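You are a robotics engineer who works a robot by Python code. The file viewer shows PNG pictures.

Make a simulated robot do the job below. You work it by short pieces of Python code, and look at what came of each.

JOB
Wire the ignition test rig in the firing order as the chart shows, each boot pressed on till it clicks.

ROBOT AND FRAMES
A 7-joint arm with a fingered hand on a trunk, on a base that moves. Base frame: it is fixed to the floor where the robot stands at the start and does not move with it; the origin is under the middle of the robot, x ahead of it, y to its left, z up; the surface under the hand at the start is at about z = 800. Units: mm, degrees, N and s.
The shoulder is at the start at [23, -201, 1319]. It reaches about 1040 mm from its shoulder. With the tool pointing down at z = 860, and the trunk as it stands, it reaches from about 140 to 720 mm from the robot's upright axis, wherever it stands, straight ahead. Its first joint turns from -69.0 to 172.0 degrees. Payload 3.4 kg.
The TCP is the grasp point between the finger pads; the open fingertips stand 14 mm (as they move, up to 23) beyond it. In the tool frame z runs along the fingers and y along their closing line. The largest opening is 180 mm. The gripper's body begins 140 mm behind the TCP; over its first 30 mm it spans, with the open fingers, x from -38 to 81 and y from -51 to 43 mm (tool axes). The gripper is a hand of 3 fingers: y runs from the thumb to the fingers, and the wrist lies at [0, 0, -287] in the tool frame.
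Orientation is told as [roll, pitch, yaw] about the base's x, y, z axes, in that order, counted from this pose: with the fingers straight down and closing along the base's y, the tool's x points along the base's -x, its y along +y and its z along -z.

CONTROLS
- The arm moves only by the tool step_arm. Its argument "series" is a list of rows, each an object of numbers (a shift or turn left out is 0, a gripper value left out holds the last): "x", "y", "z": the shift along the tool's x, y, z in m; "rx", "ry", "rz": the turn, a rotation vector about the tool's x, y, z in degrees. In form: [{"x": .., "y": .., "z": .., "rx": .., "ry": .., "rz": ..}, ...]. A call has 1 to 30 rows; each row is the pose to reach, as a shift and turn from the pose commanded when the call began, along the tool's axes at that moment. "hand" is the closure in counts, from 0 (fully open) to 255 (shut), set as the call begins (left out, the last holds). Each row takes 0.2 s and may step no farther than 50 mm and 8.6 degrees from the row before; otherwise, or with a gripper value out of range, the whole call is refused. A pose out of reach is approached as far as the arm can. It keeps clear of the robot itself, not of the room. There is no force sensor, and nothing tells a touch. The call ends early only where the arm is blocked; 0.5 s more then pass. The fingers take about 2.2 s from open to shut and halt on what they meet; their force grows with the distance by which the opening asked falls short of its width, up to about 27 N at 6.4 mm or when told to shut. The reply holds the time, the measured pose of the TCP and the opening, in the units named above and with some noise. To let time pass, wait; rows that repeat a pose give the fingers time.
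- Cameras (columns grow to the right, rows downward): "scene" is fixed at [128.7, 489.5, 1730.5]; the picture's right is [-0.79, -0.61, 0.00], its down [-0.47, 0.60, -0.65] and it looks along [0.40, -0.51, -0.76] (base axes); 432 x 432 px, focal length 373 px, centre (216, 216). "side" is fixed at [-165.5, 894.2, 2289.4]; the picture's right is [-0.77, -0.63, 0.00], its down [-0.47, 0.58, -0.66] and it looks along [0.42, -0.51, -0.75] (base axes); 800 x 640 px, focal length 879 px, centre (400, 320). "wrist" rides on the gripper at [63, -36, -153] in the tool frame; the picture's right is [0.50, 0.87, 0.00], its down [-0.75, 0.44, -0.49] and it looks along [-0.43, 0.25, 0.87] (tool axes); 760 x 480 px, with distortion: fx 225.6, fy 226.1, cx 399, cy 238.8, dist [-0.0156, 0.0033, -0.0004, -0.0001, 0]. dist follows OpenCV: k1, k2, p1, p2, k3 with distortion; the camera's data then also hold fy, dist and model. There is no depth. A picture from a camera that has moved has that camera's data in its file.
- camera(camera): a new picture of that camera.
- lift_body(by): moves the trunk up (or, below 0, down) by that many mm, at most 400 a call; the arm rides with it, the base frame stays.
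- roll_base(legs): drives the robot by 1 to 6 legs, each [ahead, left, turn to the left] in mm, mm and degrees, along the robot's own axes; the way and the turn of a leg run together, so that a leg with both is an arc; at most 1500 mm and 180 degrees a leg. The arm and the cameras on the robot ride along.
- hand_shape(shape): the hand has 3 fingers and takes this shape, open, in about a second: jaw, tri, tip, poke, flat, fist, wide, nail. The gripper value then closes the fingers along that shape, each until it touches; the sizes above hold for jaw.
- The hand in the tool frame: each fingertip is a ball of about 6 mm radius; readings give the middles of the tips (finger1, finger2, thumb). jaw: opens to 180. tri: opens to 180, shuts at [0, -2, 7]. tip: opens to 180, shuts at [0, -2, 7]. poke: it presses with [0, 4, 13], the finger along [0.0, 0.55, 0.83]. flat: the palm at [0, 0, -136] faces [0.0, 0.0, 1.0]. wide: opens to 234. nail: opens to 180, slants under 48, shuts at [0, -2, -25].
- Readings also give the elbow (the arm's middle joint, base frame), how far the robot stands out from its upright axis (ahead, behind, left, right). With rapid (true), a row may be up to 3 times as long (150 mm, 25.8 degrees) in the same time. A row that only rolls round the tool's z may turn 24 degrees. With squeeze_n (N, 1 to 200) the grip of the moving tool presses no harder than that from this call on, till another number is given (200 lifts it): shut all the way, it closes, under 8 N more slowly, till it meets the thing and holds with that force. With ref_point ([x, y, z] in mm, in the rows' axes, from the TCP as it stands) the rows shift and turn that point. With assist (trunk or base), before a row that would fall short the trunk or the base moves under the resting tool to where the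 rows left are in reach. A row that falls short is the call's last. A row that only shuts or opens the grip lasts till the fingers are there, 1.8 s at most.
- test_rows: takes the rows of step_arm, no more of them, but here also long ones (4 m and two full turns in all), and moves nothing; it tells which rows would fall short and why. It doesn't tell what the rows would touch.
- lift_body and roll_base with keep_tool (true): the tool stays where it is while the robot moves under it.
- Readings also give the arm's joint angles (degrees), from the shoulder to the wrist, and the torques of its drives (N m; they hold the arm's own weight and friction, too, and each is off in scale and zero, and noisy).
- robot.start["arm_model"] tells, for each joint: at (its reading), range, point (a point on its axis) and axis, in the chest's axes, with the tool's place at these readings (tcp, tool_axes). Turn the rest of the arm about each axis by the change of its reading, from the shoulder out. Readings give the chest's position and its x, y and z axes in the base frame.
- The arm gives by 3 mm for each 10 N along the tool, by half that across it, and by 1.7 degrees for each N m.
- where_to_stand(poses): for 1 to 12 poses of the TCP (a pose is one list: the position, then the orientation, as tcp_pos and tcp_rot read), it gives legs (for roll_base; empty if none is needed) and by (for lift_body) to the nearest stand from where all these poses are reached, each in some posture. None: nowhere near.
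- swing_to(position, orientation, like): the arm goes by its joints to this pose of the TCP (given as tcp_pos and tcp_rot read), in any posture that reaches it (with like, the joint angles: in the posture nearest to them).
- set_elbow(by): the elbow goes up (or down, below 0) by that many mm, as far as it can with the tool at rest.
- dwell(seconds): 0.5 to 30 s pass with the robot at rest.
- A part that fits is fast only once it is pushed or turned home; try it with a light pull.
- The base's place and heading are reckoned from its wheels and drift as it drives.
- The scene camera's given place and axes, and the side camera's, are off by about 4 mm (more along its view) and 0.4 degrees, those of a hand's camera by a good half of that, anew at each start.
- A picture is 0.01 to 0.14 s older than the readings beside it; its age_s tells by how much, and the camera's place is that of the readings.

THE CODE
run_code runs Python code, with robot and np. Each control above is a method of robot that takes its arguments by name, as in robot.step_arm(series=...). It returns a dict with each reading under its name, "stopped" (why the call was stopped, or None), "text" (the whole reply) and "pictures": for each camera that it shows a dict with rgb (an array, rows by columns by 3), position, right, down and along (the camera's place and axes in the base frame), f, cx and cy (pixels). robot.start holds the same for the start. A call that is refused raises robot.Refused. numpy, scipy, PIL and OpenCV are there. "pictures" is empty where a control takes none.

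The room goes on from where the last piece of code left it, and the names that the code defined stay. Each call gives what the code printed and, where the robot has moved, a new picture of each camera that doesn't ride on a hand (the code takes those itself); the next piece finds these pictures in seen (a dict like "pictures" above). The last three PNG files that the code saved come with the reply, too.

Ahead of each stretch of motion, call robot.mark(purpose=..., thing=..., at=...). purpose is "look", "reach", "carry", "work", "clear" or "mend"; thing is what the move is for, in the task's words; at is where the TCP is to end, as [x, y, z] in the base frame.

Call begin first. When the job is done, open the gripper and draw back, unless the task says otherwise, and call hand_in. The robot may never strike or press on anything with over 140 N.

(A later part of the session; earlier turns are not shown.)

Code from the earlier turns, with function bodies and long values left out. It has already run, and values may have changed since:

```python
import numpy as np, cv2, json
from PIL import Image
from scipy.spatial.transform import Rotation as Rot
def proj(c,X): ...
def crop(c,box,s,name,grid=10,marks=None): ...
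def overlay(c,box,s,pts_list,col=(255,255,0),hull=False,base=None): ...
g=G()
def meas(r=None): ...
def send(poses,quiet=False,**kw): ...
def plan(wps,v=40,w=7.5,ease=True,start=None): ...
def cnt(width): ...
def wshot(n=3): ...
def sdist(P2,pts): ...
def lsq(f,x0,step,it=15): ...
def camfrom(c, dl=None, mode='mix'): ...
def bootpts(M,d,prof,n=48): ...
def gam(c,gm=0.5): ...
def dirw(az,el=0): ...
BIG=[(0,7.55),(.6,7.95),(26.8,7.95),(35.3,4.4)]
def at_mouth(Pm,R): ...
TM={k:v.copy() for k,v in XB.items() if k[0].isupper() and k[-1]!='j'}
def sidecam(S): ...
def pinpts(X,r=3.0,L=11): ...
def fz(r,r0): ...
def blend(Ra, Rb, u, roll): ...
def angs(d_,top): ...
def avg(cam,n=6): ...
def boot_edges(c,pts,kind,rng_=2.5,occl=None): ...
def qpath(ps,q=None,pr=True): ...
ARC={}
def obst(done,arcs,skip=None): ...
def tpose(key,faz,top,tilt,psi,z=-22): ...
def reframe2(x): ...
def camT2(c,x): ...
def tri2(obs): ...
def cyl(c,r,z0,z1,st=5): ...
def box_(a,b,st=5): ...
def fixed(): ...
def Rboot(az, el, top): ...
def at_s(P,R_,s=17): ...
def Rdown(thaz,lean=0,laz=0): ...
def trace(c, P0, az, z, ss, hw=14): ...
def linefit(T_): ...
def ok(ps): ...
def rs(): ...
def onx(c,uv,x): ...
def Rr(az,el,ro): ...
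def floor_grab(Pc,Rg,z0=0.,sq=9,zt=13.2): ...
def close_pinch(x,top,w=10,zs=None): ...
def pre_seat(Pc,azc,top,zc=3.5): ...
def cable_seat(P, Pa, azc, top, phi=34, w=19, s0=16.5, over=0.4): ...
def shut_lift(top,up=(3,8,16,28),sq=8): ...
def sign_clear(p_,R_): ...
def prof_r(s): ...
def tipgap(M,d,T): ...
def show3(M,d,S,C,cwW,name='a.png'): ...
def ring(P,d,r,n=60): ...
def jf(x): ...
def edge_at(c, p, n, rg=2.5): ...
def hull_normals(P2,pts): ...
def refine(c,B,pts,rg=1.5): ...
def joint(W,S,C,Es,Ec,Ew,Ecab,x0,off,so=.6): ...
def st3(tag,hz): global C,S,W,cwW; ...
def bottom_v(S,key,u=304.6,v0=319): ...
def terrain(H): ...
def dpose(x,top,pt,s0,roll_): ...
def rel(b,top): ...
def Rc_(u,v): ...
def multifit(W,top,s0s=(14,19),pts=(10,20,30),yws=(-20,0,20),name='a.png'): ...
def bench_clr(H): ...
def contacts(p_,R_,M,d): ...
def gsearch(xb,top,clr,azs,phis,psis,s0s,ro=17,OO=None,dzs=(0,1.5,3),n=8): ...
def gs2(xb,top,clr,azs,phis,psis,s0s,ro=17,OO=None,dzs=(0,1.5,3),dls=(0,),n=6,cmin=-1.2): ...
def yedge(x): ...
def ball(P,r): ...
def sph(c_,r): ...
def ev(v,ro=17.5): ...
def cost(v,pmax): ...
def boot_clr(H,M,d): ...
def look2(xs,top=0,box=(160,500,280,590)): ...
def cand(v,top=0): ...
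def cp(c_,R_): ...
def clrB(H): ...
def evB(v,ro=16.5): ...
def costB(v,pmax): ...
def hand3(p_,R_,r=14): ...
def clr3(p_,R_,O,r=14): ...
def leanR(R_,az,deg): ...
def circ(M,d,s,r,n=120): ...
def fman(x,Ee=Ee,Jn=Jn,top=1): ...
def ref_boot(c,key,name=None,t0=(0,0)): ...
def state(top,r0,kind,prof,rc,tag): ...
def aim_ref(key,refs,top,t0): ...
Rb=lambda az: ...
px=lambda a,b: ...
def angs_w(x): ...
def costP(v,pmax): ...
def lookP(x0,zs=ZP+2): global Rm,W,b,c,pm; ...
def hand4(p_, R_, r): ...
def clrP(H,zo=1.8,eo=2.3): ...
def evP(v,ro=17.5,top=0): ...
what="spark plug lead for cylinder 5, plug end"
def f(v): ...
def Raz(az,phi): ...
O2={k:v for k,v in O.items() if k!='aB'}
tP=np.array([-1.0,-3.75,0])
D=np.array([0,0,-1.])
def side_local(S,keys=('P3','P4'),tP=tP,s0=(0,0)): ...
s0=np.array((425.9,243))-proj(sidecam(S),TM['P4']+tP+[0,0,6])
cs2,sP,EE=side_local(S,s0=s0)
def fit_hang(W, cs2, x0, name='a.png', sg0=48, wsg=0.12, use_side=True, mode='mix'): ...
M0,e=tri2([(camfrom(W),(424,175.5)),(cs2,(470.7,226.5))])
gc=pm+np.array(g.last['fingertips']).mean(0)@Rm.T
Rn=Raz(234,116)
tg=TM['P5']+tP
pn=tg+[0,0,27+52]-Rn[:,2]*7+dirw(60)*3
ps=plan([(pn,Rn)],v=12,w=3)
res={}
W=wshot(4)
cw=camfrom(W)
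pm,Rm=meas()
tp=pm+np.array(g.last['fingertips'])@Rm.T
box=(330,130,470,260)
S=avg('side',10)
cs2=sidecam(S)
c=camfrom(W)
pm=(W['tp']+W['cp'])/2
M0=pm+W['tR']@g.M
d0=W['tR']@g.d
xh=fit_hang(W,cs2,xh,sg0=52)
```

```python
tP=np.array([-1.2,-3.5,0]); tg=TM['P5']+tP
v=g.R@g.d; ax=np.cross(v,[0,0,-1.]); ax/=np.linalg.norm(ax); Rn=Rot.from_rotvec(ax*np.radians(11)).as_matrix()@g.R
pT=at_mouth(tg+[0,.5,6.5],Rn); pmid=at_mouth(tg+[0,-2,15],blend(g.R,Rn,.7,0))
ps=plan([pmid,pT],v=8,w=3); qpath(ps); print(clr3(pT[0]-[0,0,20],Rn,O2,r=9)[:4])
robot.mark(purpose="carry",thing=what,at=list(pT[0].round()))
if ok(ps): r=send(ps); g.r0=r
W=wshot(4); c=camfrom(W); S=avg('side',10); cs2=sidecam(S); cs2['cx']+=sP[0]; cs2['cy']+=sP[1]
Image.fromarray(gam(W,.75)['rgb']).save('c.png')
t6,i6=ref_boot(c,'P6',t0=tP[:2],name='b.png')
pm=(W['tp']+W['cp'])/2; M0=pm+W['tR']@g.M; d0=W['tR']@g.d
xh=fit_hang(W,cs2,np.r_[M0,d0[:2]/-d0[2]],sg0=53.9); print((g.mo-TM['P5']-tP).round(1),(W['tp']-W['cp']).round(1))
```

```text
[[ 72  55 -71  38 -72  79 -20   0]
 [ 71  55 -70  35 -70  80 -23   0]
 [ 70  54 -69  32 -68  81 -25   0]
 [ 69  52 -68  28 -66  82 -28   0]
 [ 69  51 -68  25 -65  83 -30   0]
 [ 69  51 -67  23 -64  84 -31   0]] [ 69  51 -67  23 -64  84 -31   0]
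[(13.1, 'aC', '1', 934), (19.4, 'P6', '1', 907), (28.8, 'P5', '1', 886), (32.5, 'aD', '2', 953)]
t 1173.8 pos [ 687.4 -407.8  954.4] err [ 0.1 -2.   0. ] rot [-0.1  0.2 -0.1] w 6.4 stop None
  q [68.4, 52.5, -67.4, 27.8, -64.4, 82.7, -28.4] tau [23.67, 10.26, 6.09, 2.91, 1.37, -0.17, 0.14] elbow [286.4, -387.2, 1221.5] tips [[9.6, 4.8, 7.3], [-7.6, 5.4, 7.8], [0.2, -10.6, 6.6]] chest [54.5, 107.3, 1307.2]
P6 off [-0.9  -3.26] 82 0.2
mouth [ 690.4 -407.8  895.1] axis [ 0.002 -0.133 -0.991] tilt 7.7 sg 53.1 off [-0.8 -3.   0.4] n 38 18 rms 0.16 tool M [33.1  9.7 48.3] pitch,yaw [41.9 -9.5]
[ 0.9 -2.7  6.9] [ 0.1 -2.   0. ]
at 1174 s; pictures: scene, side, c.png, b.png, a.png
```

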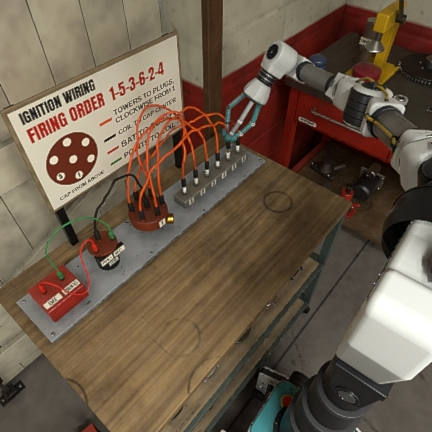

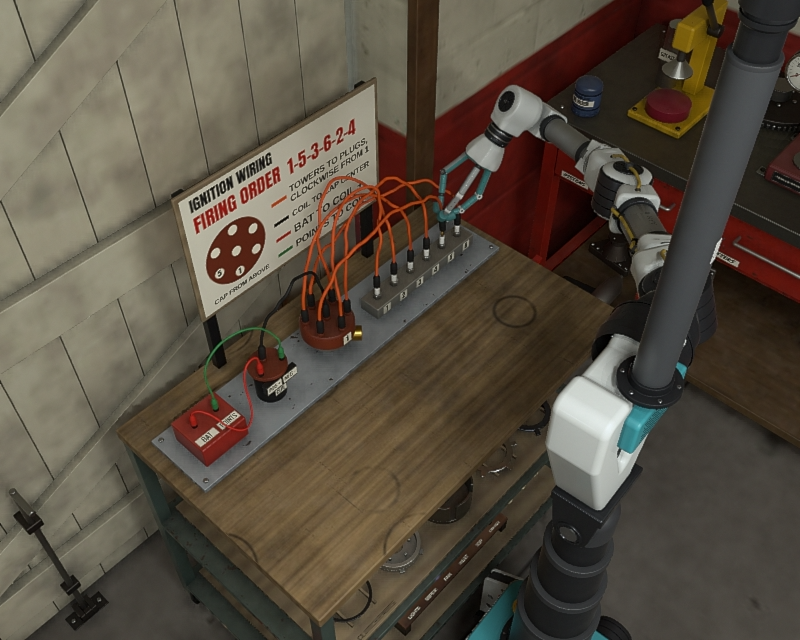

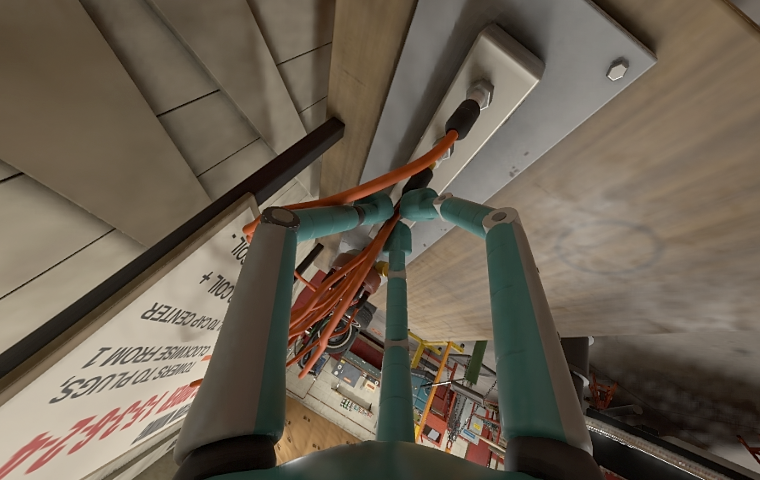

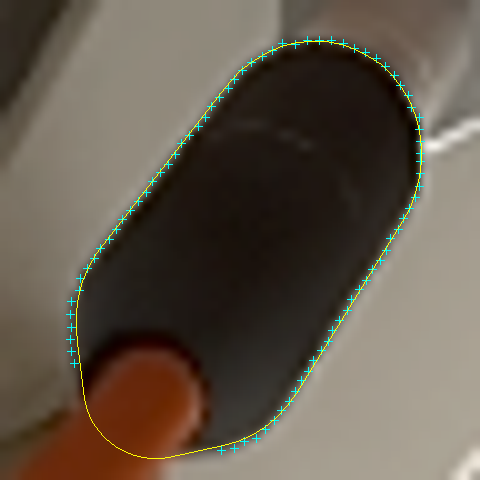

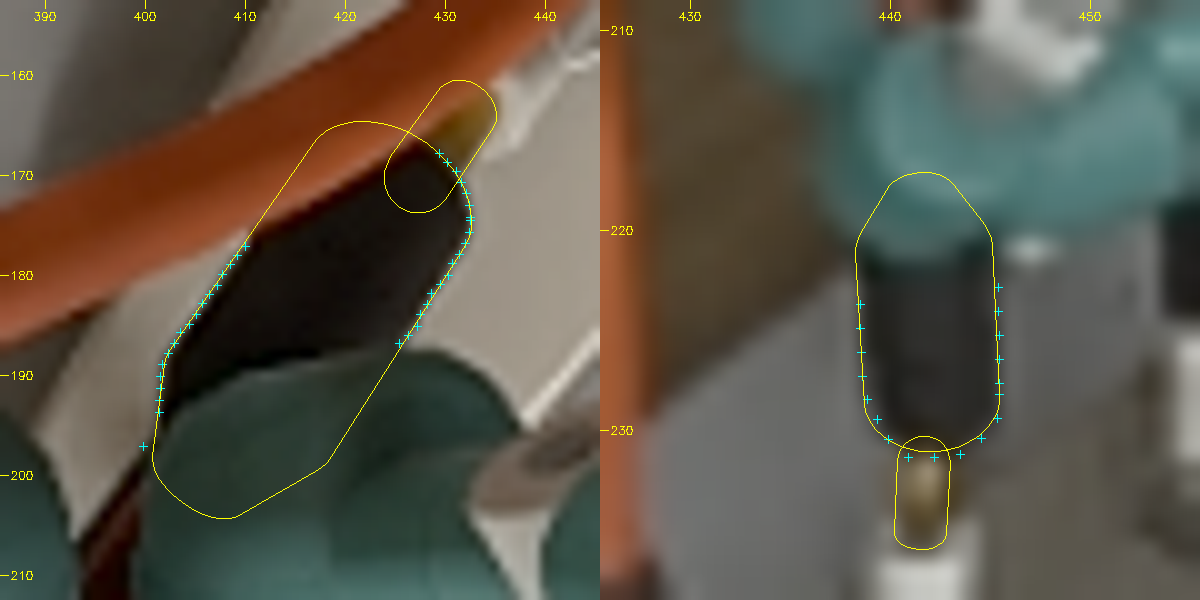

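```python
tP=np.array([-1.0,-3.4,0]); tg=TM['P5']+tP; g.tgt=tg
p2=g.p+[-.7,2.3,-4.8]; robot.mark(purpose="work",thing=what,at=list((p2-[0,0,13]).round()))
r=send([(g.p+[-.6,2.0,-2.2],g.R),(p2,g.R)]); g.r0=r
def chk(tag,sg0=53.7,wsg=.4,name='a.png'):
    global W,cs2,xh
    W=wshot(4); S=avg('side',10); cs2=sidecam(S); cs2['cx']+=sP[0]; cs2['cy']+=sP[1]
    t6,i6=ref_boot(camfrom(W),'P6',t0=tP[:2])
    pm=(W['tp']+W['cp'])/2; M0=pm+W['tR']@g.M; d0=W['tR']@g.d
    xh=fit_hang(W,cs2,np.r_[M0,d0[:2]/-d0[2]],sg0=sg0,wsg=wsg,name=name); print(tag,'mouth-tgt',(g.mo-tg).round(1),'vs P6 ref',(g.mo-TM['P5']-np.r_[t6,0]).round(1),'err',(W['tp']-W['cp']).round(1),'F',fz(g.last,g.r0).round(1))
chk('above')
```

```text
t 1174.8 pos [ 686.9 -403.6  949.4] err [ 0.3 -0.1 -0.2] rot [-0.1  0.2 -0.1] w 5.7 stop None
  q [67.7, 52.6, -67.2, 28.5, -64.2, 82.0, -28.2] tau [22.63, 9.29, 6.48, 2.49, 1.56, -0.18, 0.07] elbow [280.6, -389.4, 1217.1] tips [[8.8, 4.8, 7.7], [-7.6, 5.4, 7.8], [0.2, -10.6, 6.6]] chest [54.7, 107.4, 1307.2]
P6 off [-0.6  -2.06] 85 0.19
mouth [ 689.5 -403.1  890.4] axis [-0.    -0.107 -0.994] tilt 6.1 sg 52.9 off [-0.5 -2.7  0.3] n 41 17 rms 0.2 tool M [31.8 10.2 48.8] pitch,yaw [40.7 -8.5]
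above mouth-tgt [-0.2  1.9  2.2] vs P6 ref [-0.6  0.6  2.2] err [ 0.3 -0.1 -0.2] F [-0. -0. -0.]
at 1175 s; pictures: scene, side, a.png
```

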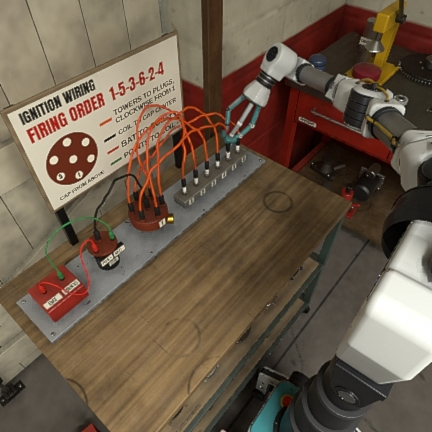

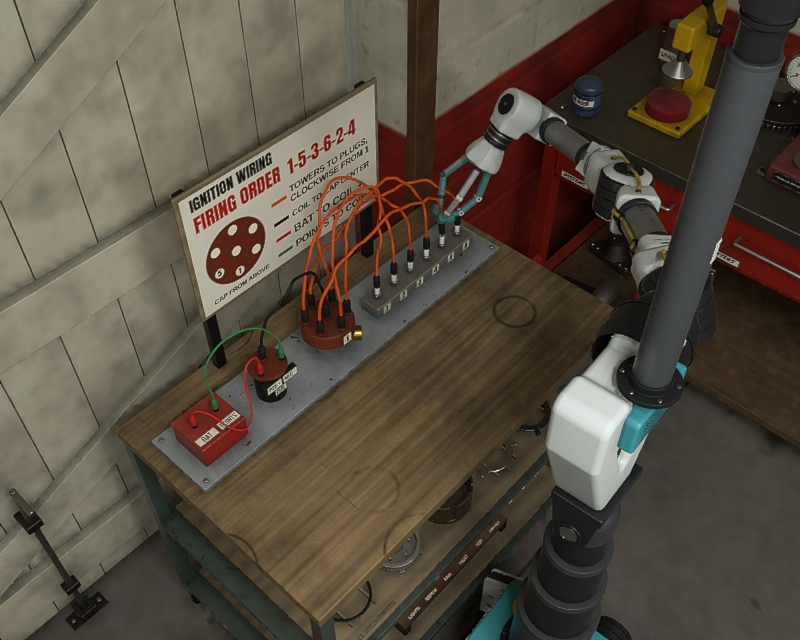

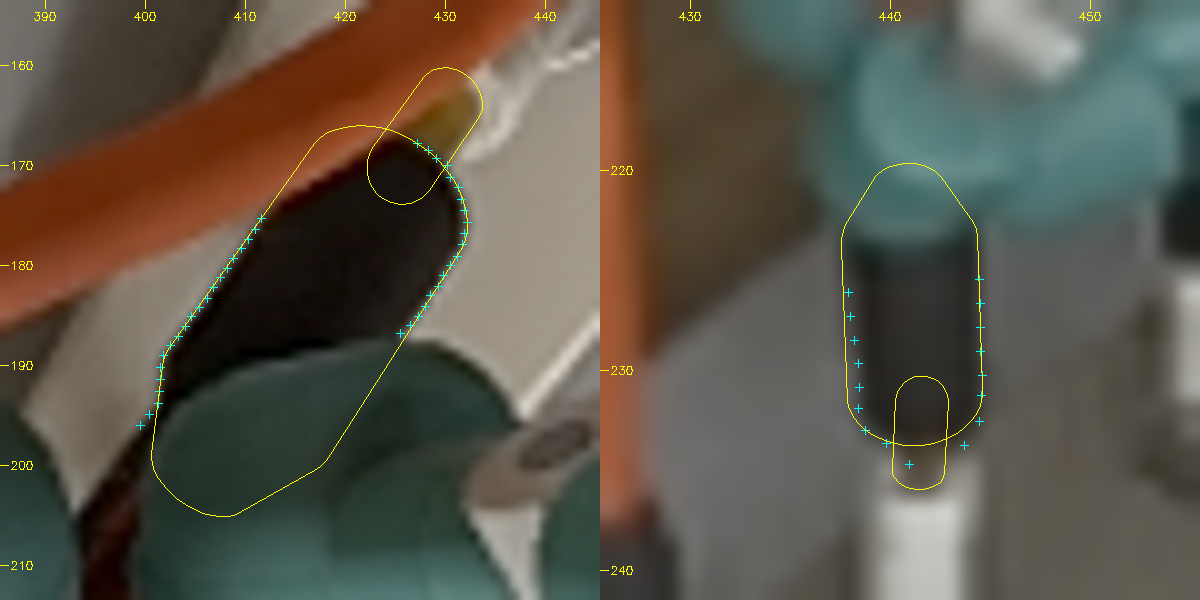

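```python
p3=g.p+[.2,-.5,0]; Rn=g.R
send([(p3+[0,0,-2],Rn),(p3+[0,-.3,-4.5],Rn),(p3+[0,-1.2,-6.5],Rn),(p3+[0,-2.4,-8.3],Rn)])
chk('in',sg0=53,wsg=.1)
```

```text
t 1176.1 pos [ 685.5 -406.7  943.2] err [-1.3 -0.3  1.9] rot [ 0.  -0.2 -0.1] w 8.9 stop None
  q [67.4, 51.6, -67.2, 26.0, -63.8, 82.2, -30.1] tau [19.45, 9.38, 4.8, 2.1, 0.34, -0.22, 0.05] elbow [285.3, -383.9, 1213.7] tips [[5.6, 2.1, 6.6], [-8.5, 3.8, 5.6], [0.7, -9.8, 6.0]] chest [54.5, 107.3, 1306.5]
P6 off [-1.64 -3.  ] 87 0.18
mouth [ 689.  -405.1  885.9] axis [-0.044 -0.146 -0.988] tilt 8.8 sg 51.8 off [-2.1 -5.5  0.9] n 35 18 rms 0.2 tool M [29.6 10.  47. ] pitch,yaw [44.4 -7.6]
in mouth-tgt [-0.7 -0.1 -2.3] vs P6 ref [-0.  -0.5 -2.3] err [-1.3 -0.3  1.9] F [0.5 0.3 4.7]
at 1176 s; pictures: scene, side, a.png
```

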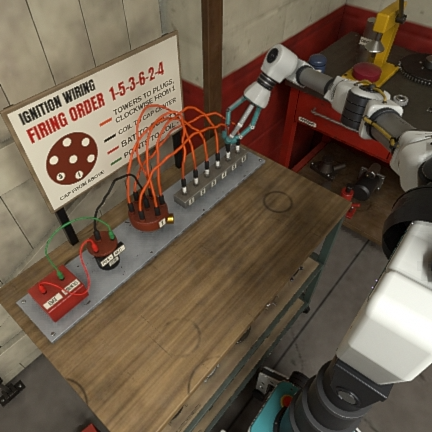

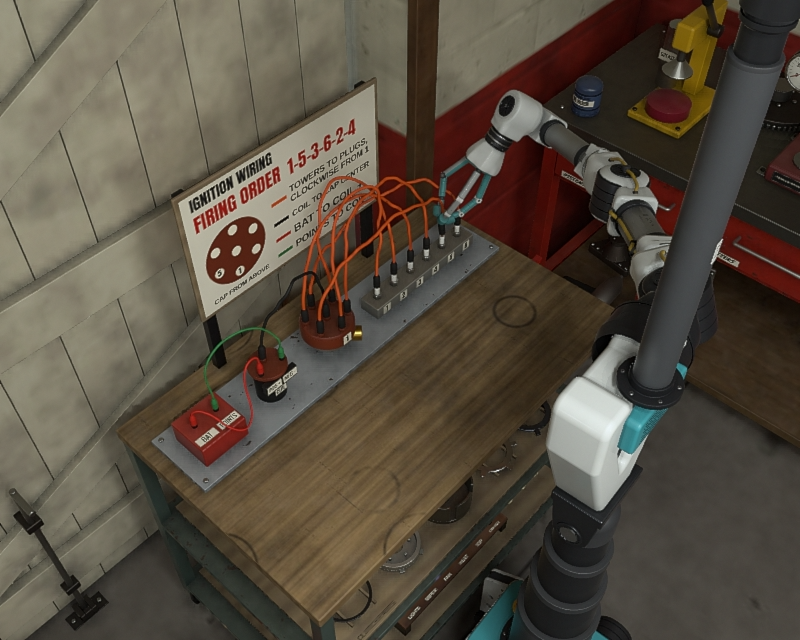

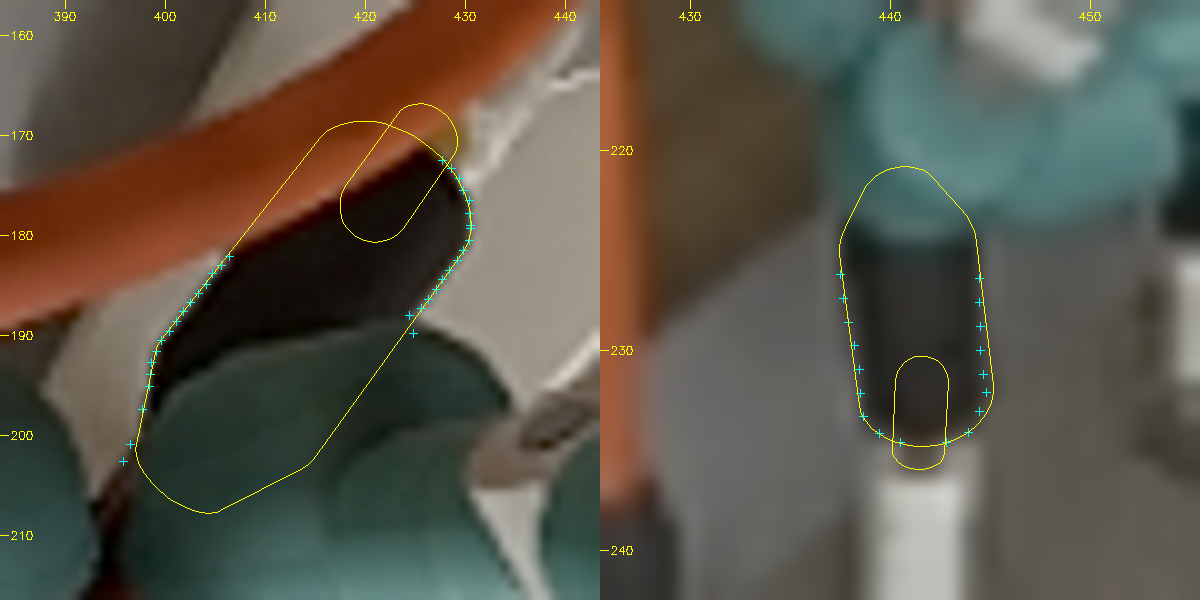

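```python
pa,Ra=g.p.copy(),g.R.copy(); gcT=np.array([-3.9,-2.8,6.]); G0=pa+Ra@gcT
ax=np.cross(Ra[:,2],[0,0,-1.]); ax/=np.linalg.norm(ax)
def pz(an,sh,dz):
    R_=Rot.from_rotvec(ax*np.radians(an)).as_matrix()@Ra; return (G0+dirw(250)*sh+[0,0,-dz]-R_@gcT,R_)
ps=[pz(3,1,1),pz(7,2.2,2.5),pz(10,3.2,4.2),pz(12,3.8,5.6)]; qpath(ps)
if ok(ps): send(ps)
chk('in2',sg0=51,wsg=.08)
```

```text
[[ 69  50 -69  24 -66  82 -30   0]
 [ 70  51 -71  27 -69  81 -26   0]
 [ 72  51 -72  29 -72  81 -24   0]
 [ 72  51 -73  29 -73  81 -23   0]] [ 72  51 -73  29 -73  81 -23   0]
t 1177.5 pos [ 685.5 -407.9  941.3] err [-0.3  1.6  4.2] rot [ 0.  -0.3 -0. ] w 8.9 stop None
  q [72.4, 52.5, -73.2, 33.0, -73.5, 80.3, -20.8] tau [20.23, 5.97, 4.81, 2.07, 0.16, -0.14, 0.14] elbow [289.7, -388.1, 1233.8] tips [[6.2, 3.3, 7.3], [-5.7, 4.9, 5.7], [0.3, -9.3, 6.2]] chest [54.3, 107.7, 1306.6]
P6 off [-0.66 -2.6 ] 68 0.22
mouth [ 689.6 -405.1  883.4] axis [ 0.009  0.006 -1.   ] tilt 0.6 sg 50.0 off [-1.9 -1.3 -0. ] n 39 17 rms 0.18 tool M [17.7  5.4 53. ] pitch,yaw [23.5 -3.4]
in2 mouth-tgt [-0.  -0.1 -4.8] vs P6 ref [-0.4 -0.9 -4.8] err [-0.3  1.6  4.2] F [-0.5 -0.7  6.4]
at 1177 s; pictures: scene, side, a.png
```

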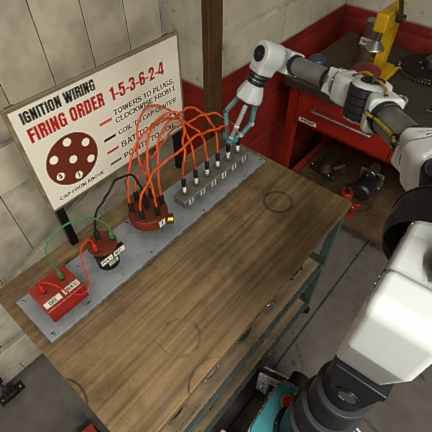

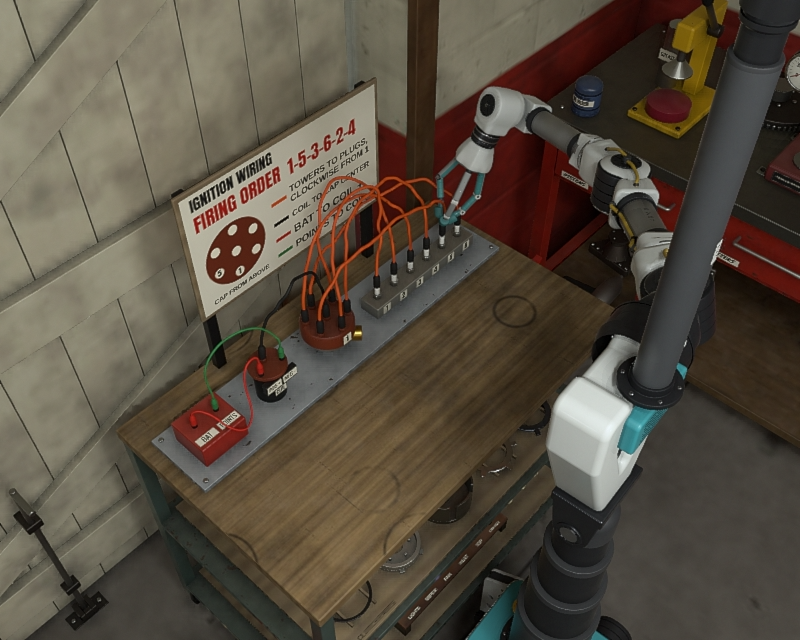

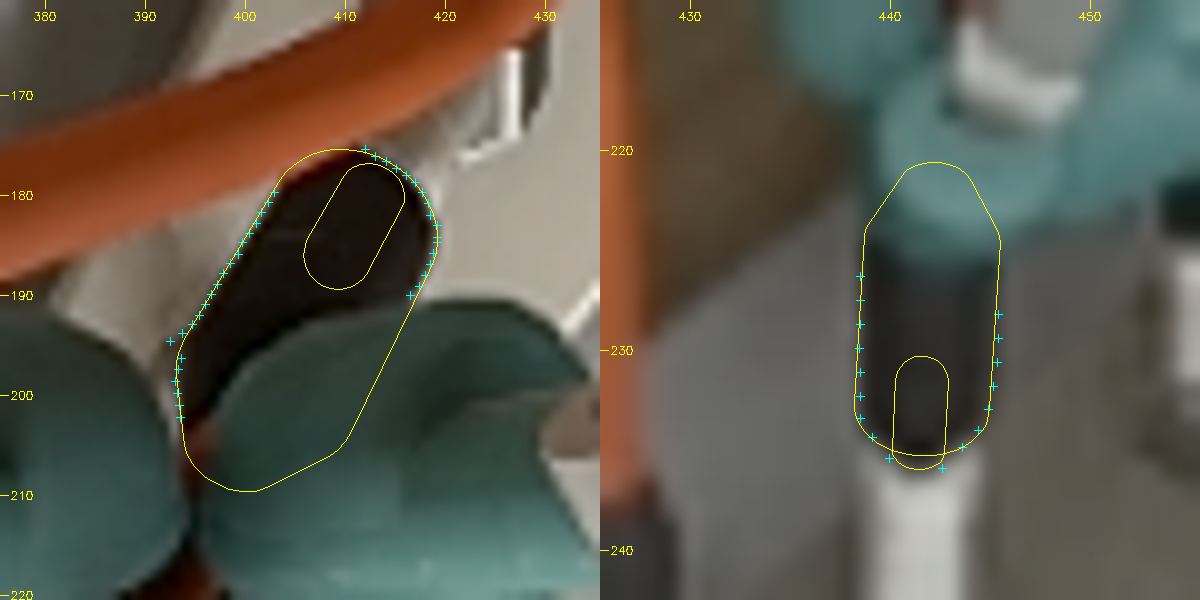

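```python
sh2=np.array([.8,.3,0])
def pz2(an,dz,u):
    p_,R_=pz(an,3.8,dz); return (p_+sh2*u,R_)
ps=[pz2(15,7.5,.5),pz2(18,10,1),pz2(20,12.5,1),pz2(20,15,1),pz2(20,17.5,1)]; qpath(ps)
if ok(ps): send(ps)
chk('home',sg0=47,wsg=.03)
```

```text
[[ 74  50 -75  30 -76  81 -21   0]
 [ 75  50 -76  31 -78  81 -19   0]
 [ 75  49 -77  32 -80  80 -17   0]
 [ 75  49 -77  31 -80  80 -17   0]
 [ 75  49 -77  31 -80  80 -18   0]] [ 75  49 -77  31 -80  80 -18   0]
t 1179.1 pos [ 687.5 -408.8  933.5] err [ 0.6 -0.1  7.4] rot [-0.1 -0.3 -0. ] w 8.9 stop None
  q [75.6, 50.4, -77.4, 34.1, -80.1, 80.2, -15.7] tau [16.31, 4.94, 3.35, 1.79, -0.72, -0.1, 0.07] elbow [303.1, -380.6, 1242.4] tips [[5.6, 4.4, 5.5], [-5.7, 4.9, 5.7], [0.3, -9.3, 6.2]] chest [53.5, 110.9, 1307.4]
P6 off [-1.52 -5.14] 58 0.25
mouth [ 688.8 -406.9  874.9] axis [ 0.01   0.021 -1.   ] tilt 1.4 sg 49.3 off [-0.3  0.6  0. ] n 36 14 rms 0.21 tool M [12.2  4.6 53.4] pitch,yaw [14.7 -1.8]
home mouth-tgt [ -0.9  -1.9 -13.3] vs P6 ref [ -0.4  -0.2 -13.3] err [ 0.6 -0.1  7.4] F [-0.5 -0.3 12.3]
at 1179 s; pictures: scene, side, a.png
```

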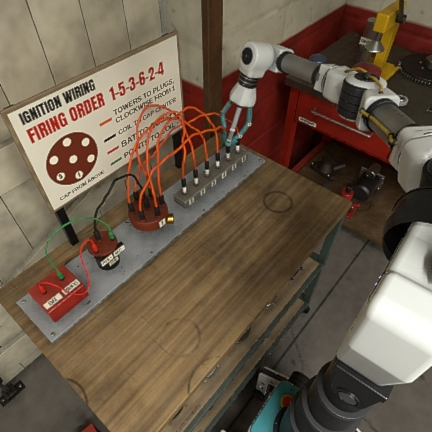

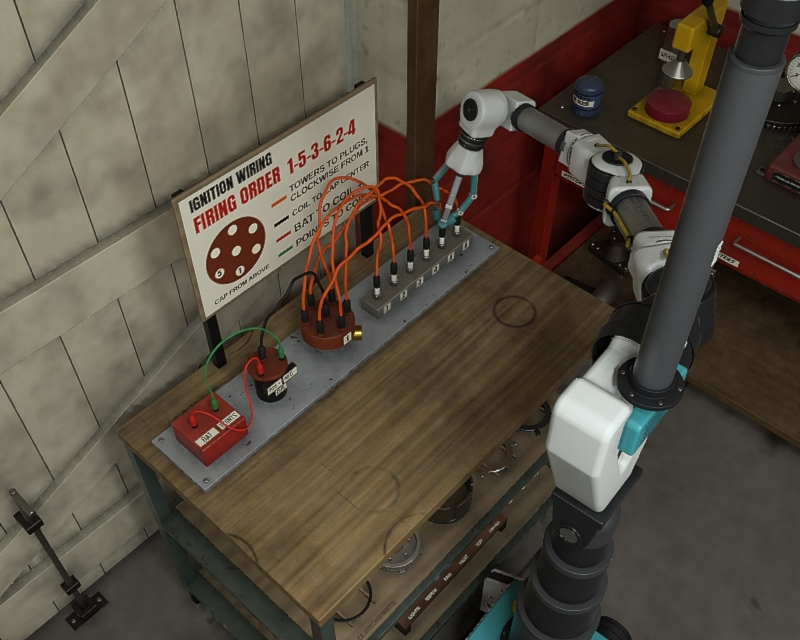

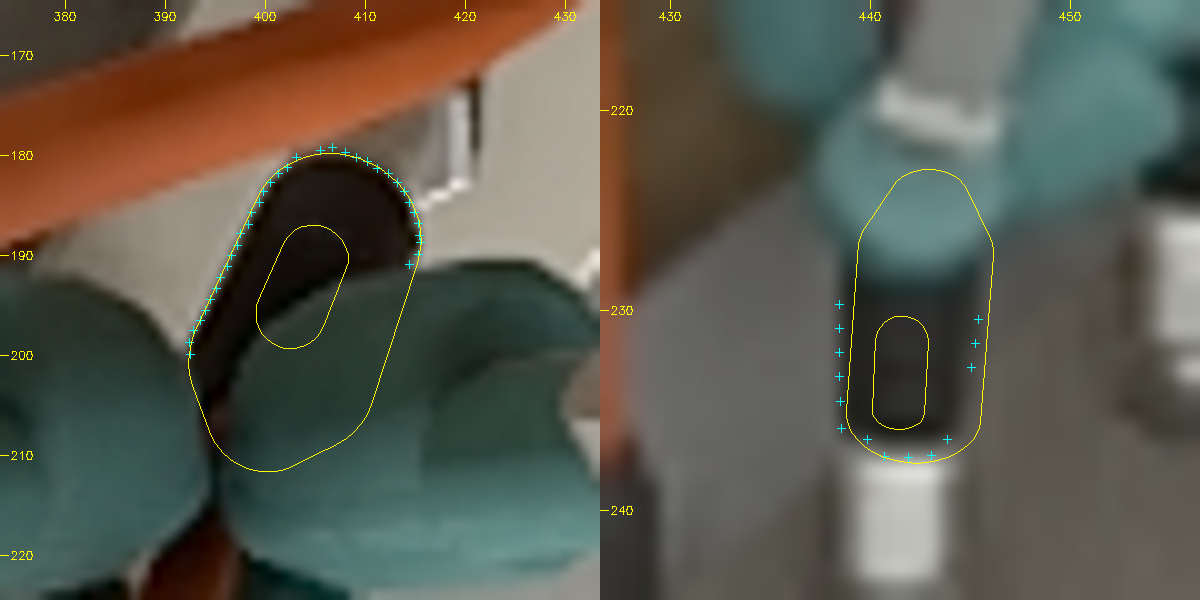

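```python
ph_,Rh_=g.p.copy(),g.R.copy(); Mseat=g.mo.copy()
r=send([(ph_-[0,0,2.2],Rh_)],quiet=True); print('push F',fz(r,g.r0).round(1),(meas()[0]-g.p).round(1),meas()[0])
robot.mark(purpose="work",thing=what,at=list((ph_+[0,0,11.5]).round()))
send([(ph_+[0,0,z],Rh_) for z in (2,6.5,9.5,11.5)])
chk('pull',sg0=50,wsg=.03)
```

```text
push F [-0.8 -0.8 16.4] [ 1.3 -0.1  9. ] [ 688.2 -408.8  932.9]
t 1181.3 pos [ 686.9 -408.6  937.3] err [ 0.   0.1 -0.3] rot [-0.4  0.1 -0. ] w 8.7 stop None
  q [76.2, 51.1, -77.5, 35.6, -80.6, 80.7, -14.6] tau [25.38, 6.84, 6.89, 2.44, 1.2, -0.07, 0.13] elbow [300.9, -379.5, 1246.4] tips [[5.6, 4.4, 5.5], [-4.8, 4.2, 5.0], [0.3, -8.9, 5.6]] chest [55.9, 107.9, 1305.8]
P6 off [-0.91 -3.18] 61 0.21
mouth [ 689.5 -404.9  877.1] axis [ 0.007  0.057 -0.998] tilt 3.3 sg 55.2 off [-1.4  0.2  0. ] n 39 19 rms 0.13 tool M [11.3  4.1 59.3] pitch,yaw [12.8 -0.6]
pull mouth-tgt [ -0.2   0.2 -11.1] vs P6 ref [ -0.3  -0.1 -11.1] err [ 0.   0.1 -0.3] F [ 0.3 -0.  -1.3]
at 1181 s; pictures: scene, side, a.png
```

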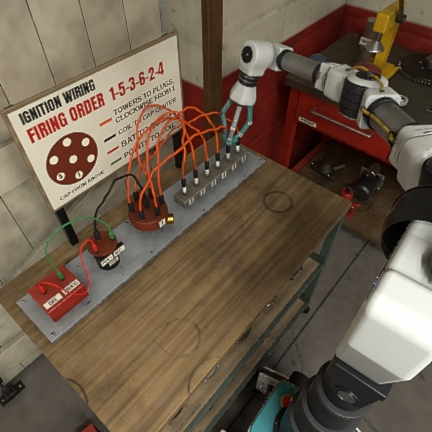

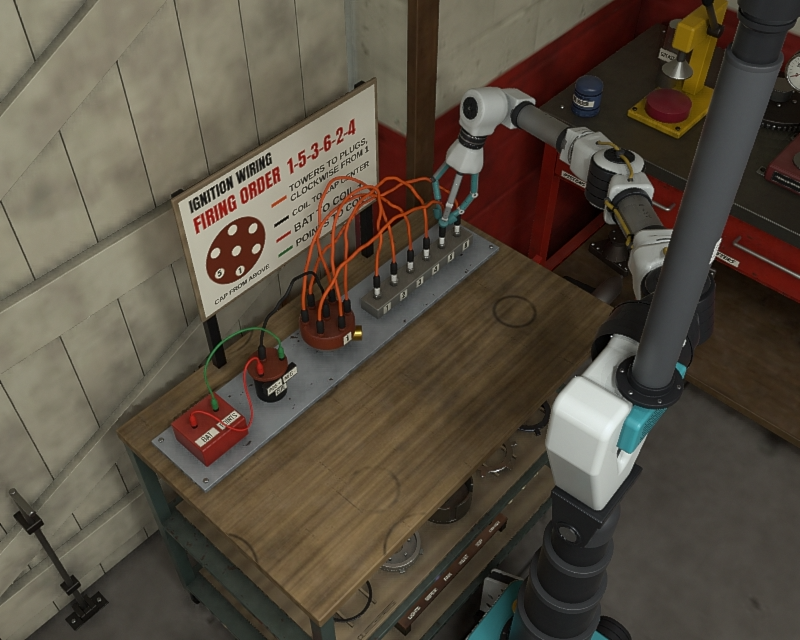

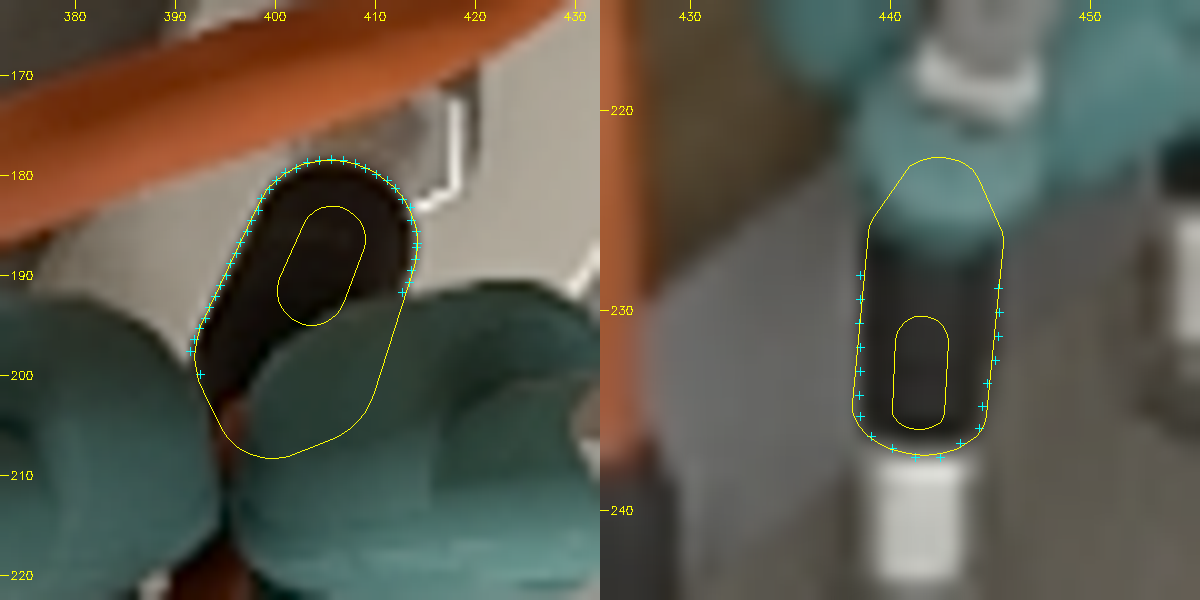

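```python
send([(ph_+[0,0,z],Rh_) for z in (14,16)])
chk('pull2',sg0=57,wsg=.03)
```

```text
t 1182.3 pos [ 687.  -409.1  939. ] err [ 0.1 -0.4 -3.1] rot [-0.4  0.2 -0.1] w 7.3 stop None
  q [76.4, 51.3, -77.6, 36.0, -80.7, 81.0, -14.4] tau [29.55, 7.84, 8.62, 2.47, 2.01, -0.24, 0.15] elbow [298.1, -384.1, 1248.8] tips [[5.6, 4.4, 5.5], [-5.8, 5.0, 7.5], [0.3, -8.9, 5.6]] chest [55.8, 107.1, 1306.2]
P6 off [-0.91 -2.45] 48 0.24
mouth [ 689.7 -404.3  877.8] axis [ 0.015  0.049 -0.999] tilt 2.9 sg 56.9 off [-1.2 -0.4 -0. ] n 39 20 rms 0.19 tool M [11.1  4.2 61.8] pitch,yaw [12.8 -1.3]
pull2 mouth-tgt [ -0.    0.7 -10.4] vs P6 ref [ -0.1  -0.2 -10.4] err [ 0.1 -0.4 -3.1] F [ 0.2  0.6 -7.4]
at 1182 s; pictures: scene, side, a.png
```

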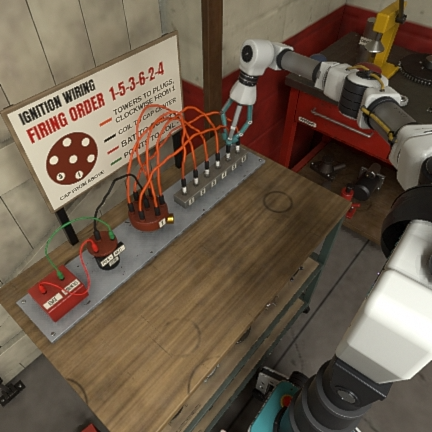

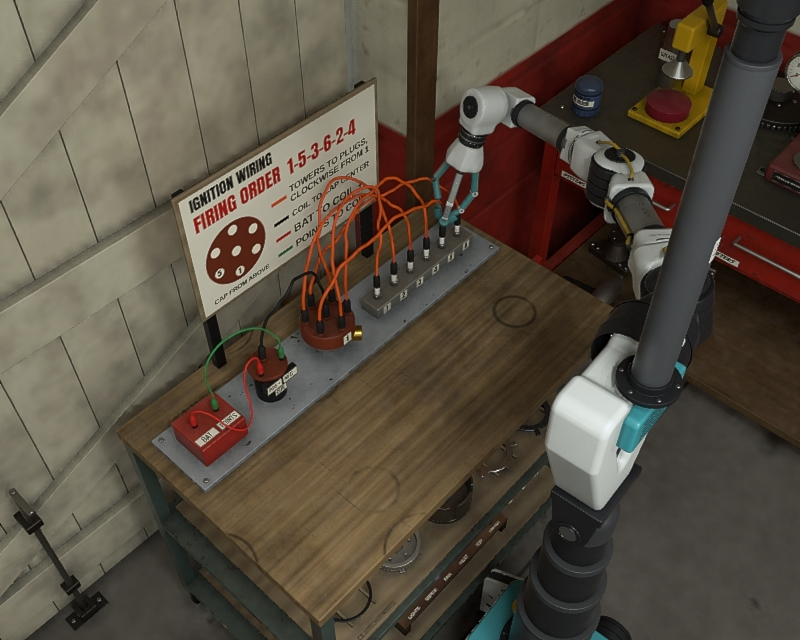

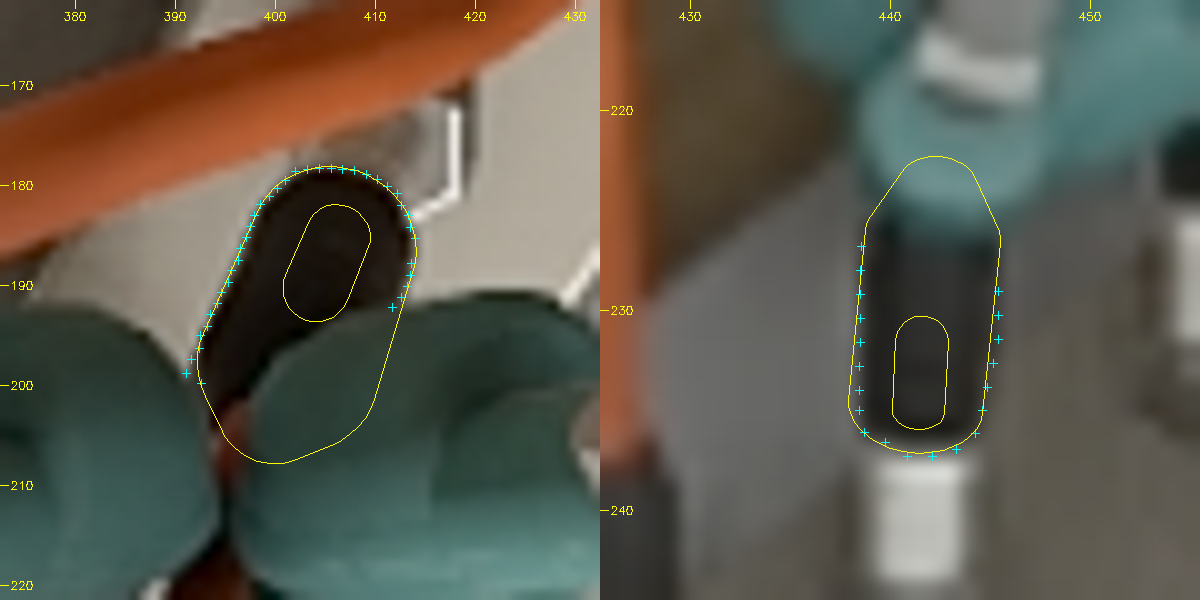

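```python
g.done.append('P5')
p_=ph_+[0,0,10.5]; R_=Rh_
ARC['B']=np.array([[689.5,-405,912],[690,-403,940],[693,-392,975],[696,-370,1005],[695,-330,1025],[690,-280,1040]])
O=obst(g.done,ARC)
for az in (200,212,225):
    wp=[(p_+dirw(az)*14+[0,0,6],R_),(p_+dirw(az)*50+[0,0,22],R_),(p_+dirw(az-10)*120+[0,0,55],R_)]
    res={}
    for a,b in plan(wp,v=8,start=(p_,R_),ease=False):
        for cl in clr3(a,b,O,r=25):
            if cl[1] not in res or cl[0]<res[cl[1]][0]: res[cl[1]]=cl
    print(az,sorted(res.values())[:4])
Image.fromarray(gam(W,.75)['rgb']).save('a.png')
```

```text
200 [(-10.8, 'aC', 't', 981), (5.8, 'aB', 't', 939), (20.0, 'P5', 't', 907), (22.0, 'P6', '1', 907)]
212 [(-12.6, 'aC', 't', 971), (8.7, 'aB', 't', 935), (20.8, 'P5', 't', 907), (21.0, 'P6', '1', 907)]
225 [(-10.8, 'aC', 't', 961), (11.8, 'aB', 't', 935), (19.8, 'P6', '1', 907), (21.7, 'P5', 't', 907)]
at 1182 s; pictures: a.png
```

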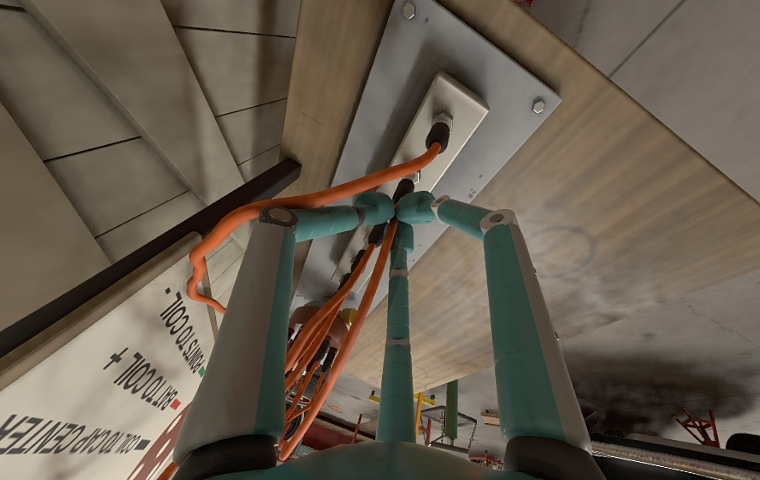

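```python
a1=p_+dirw(218)*14+[0,0,4]; a2=p_+dirw(212)*34+[0,0,10]; a3=a2+dirw(178)*50+[0,0,22]; a4=np.array([500,-380,1020.])
Re=Raz(225,95)
ps=plan([(a1,R_),(a2,R_),(a3,R_),(a4,Re)],v=18,w=5)
robot.mark(purpose="clear",thing=what,at=list(a4.round()))
send([(p_,R_),(p_,R_),(p_,R_)],hand=cnt(34),squeeze_n=200,quiet=True); print(g.last['gripper_width'])
ps=plan([(a1,R_),(a2,R_),(a3,R_),(a4,Re)],v=18,w=5)
if ok(ps): send(ps)
W=wshot(4); Image.fromarray(gam(W,.75)['rgb']).save('a.png')
S=avg('side',10); crop(gam(S,.8),(160,160,500,480),4,'b.png',grid=0)
```

```text
35.6
t 1187.5 pos [ 500.2 -380.4 1020.9] err [ 0.2 -0.4  0.9] rot [ 0.2  0.1 -0.2] w 33.6 stop None
  q [80.4, 80.3, -78.0, 90.8, -88.8, 87.8, 21.8] tau [13.95, 3.39, 9.8, 1.7, 1.13, -0.26, 0.06] elbow [130.3, -462.6, 1297.5] tips [[20.4, 12.6, 7.5], [-20.3, 12.3, 7.0], [0.4, -23.0, 7.8]] chest [54.3, 107.8, 1307.6]
at 1188 s; pictures: scene, side, a.png, b.png
```

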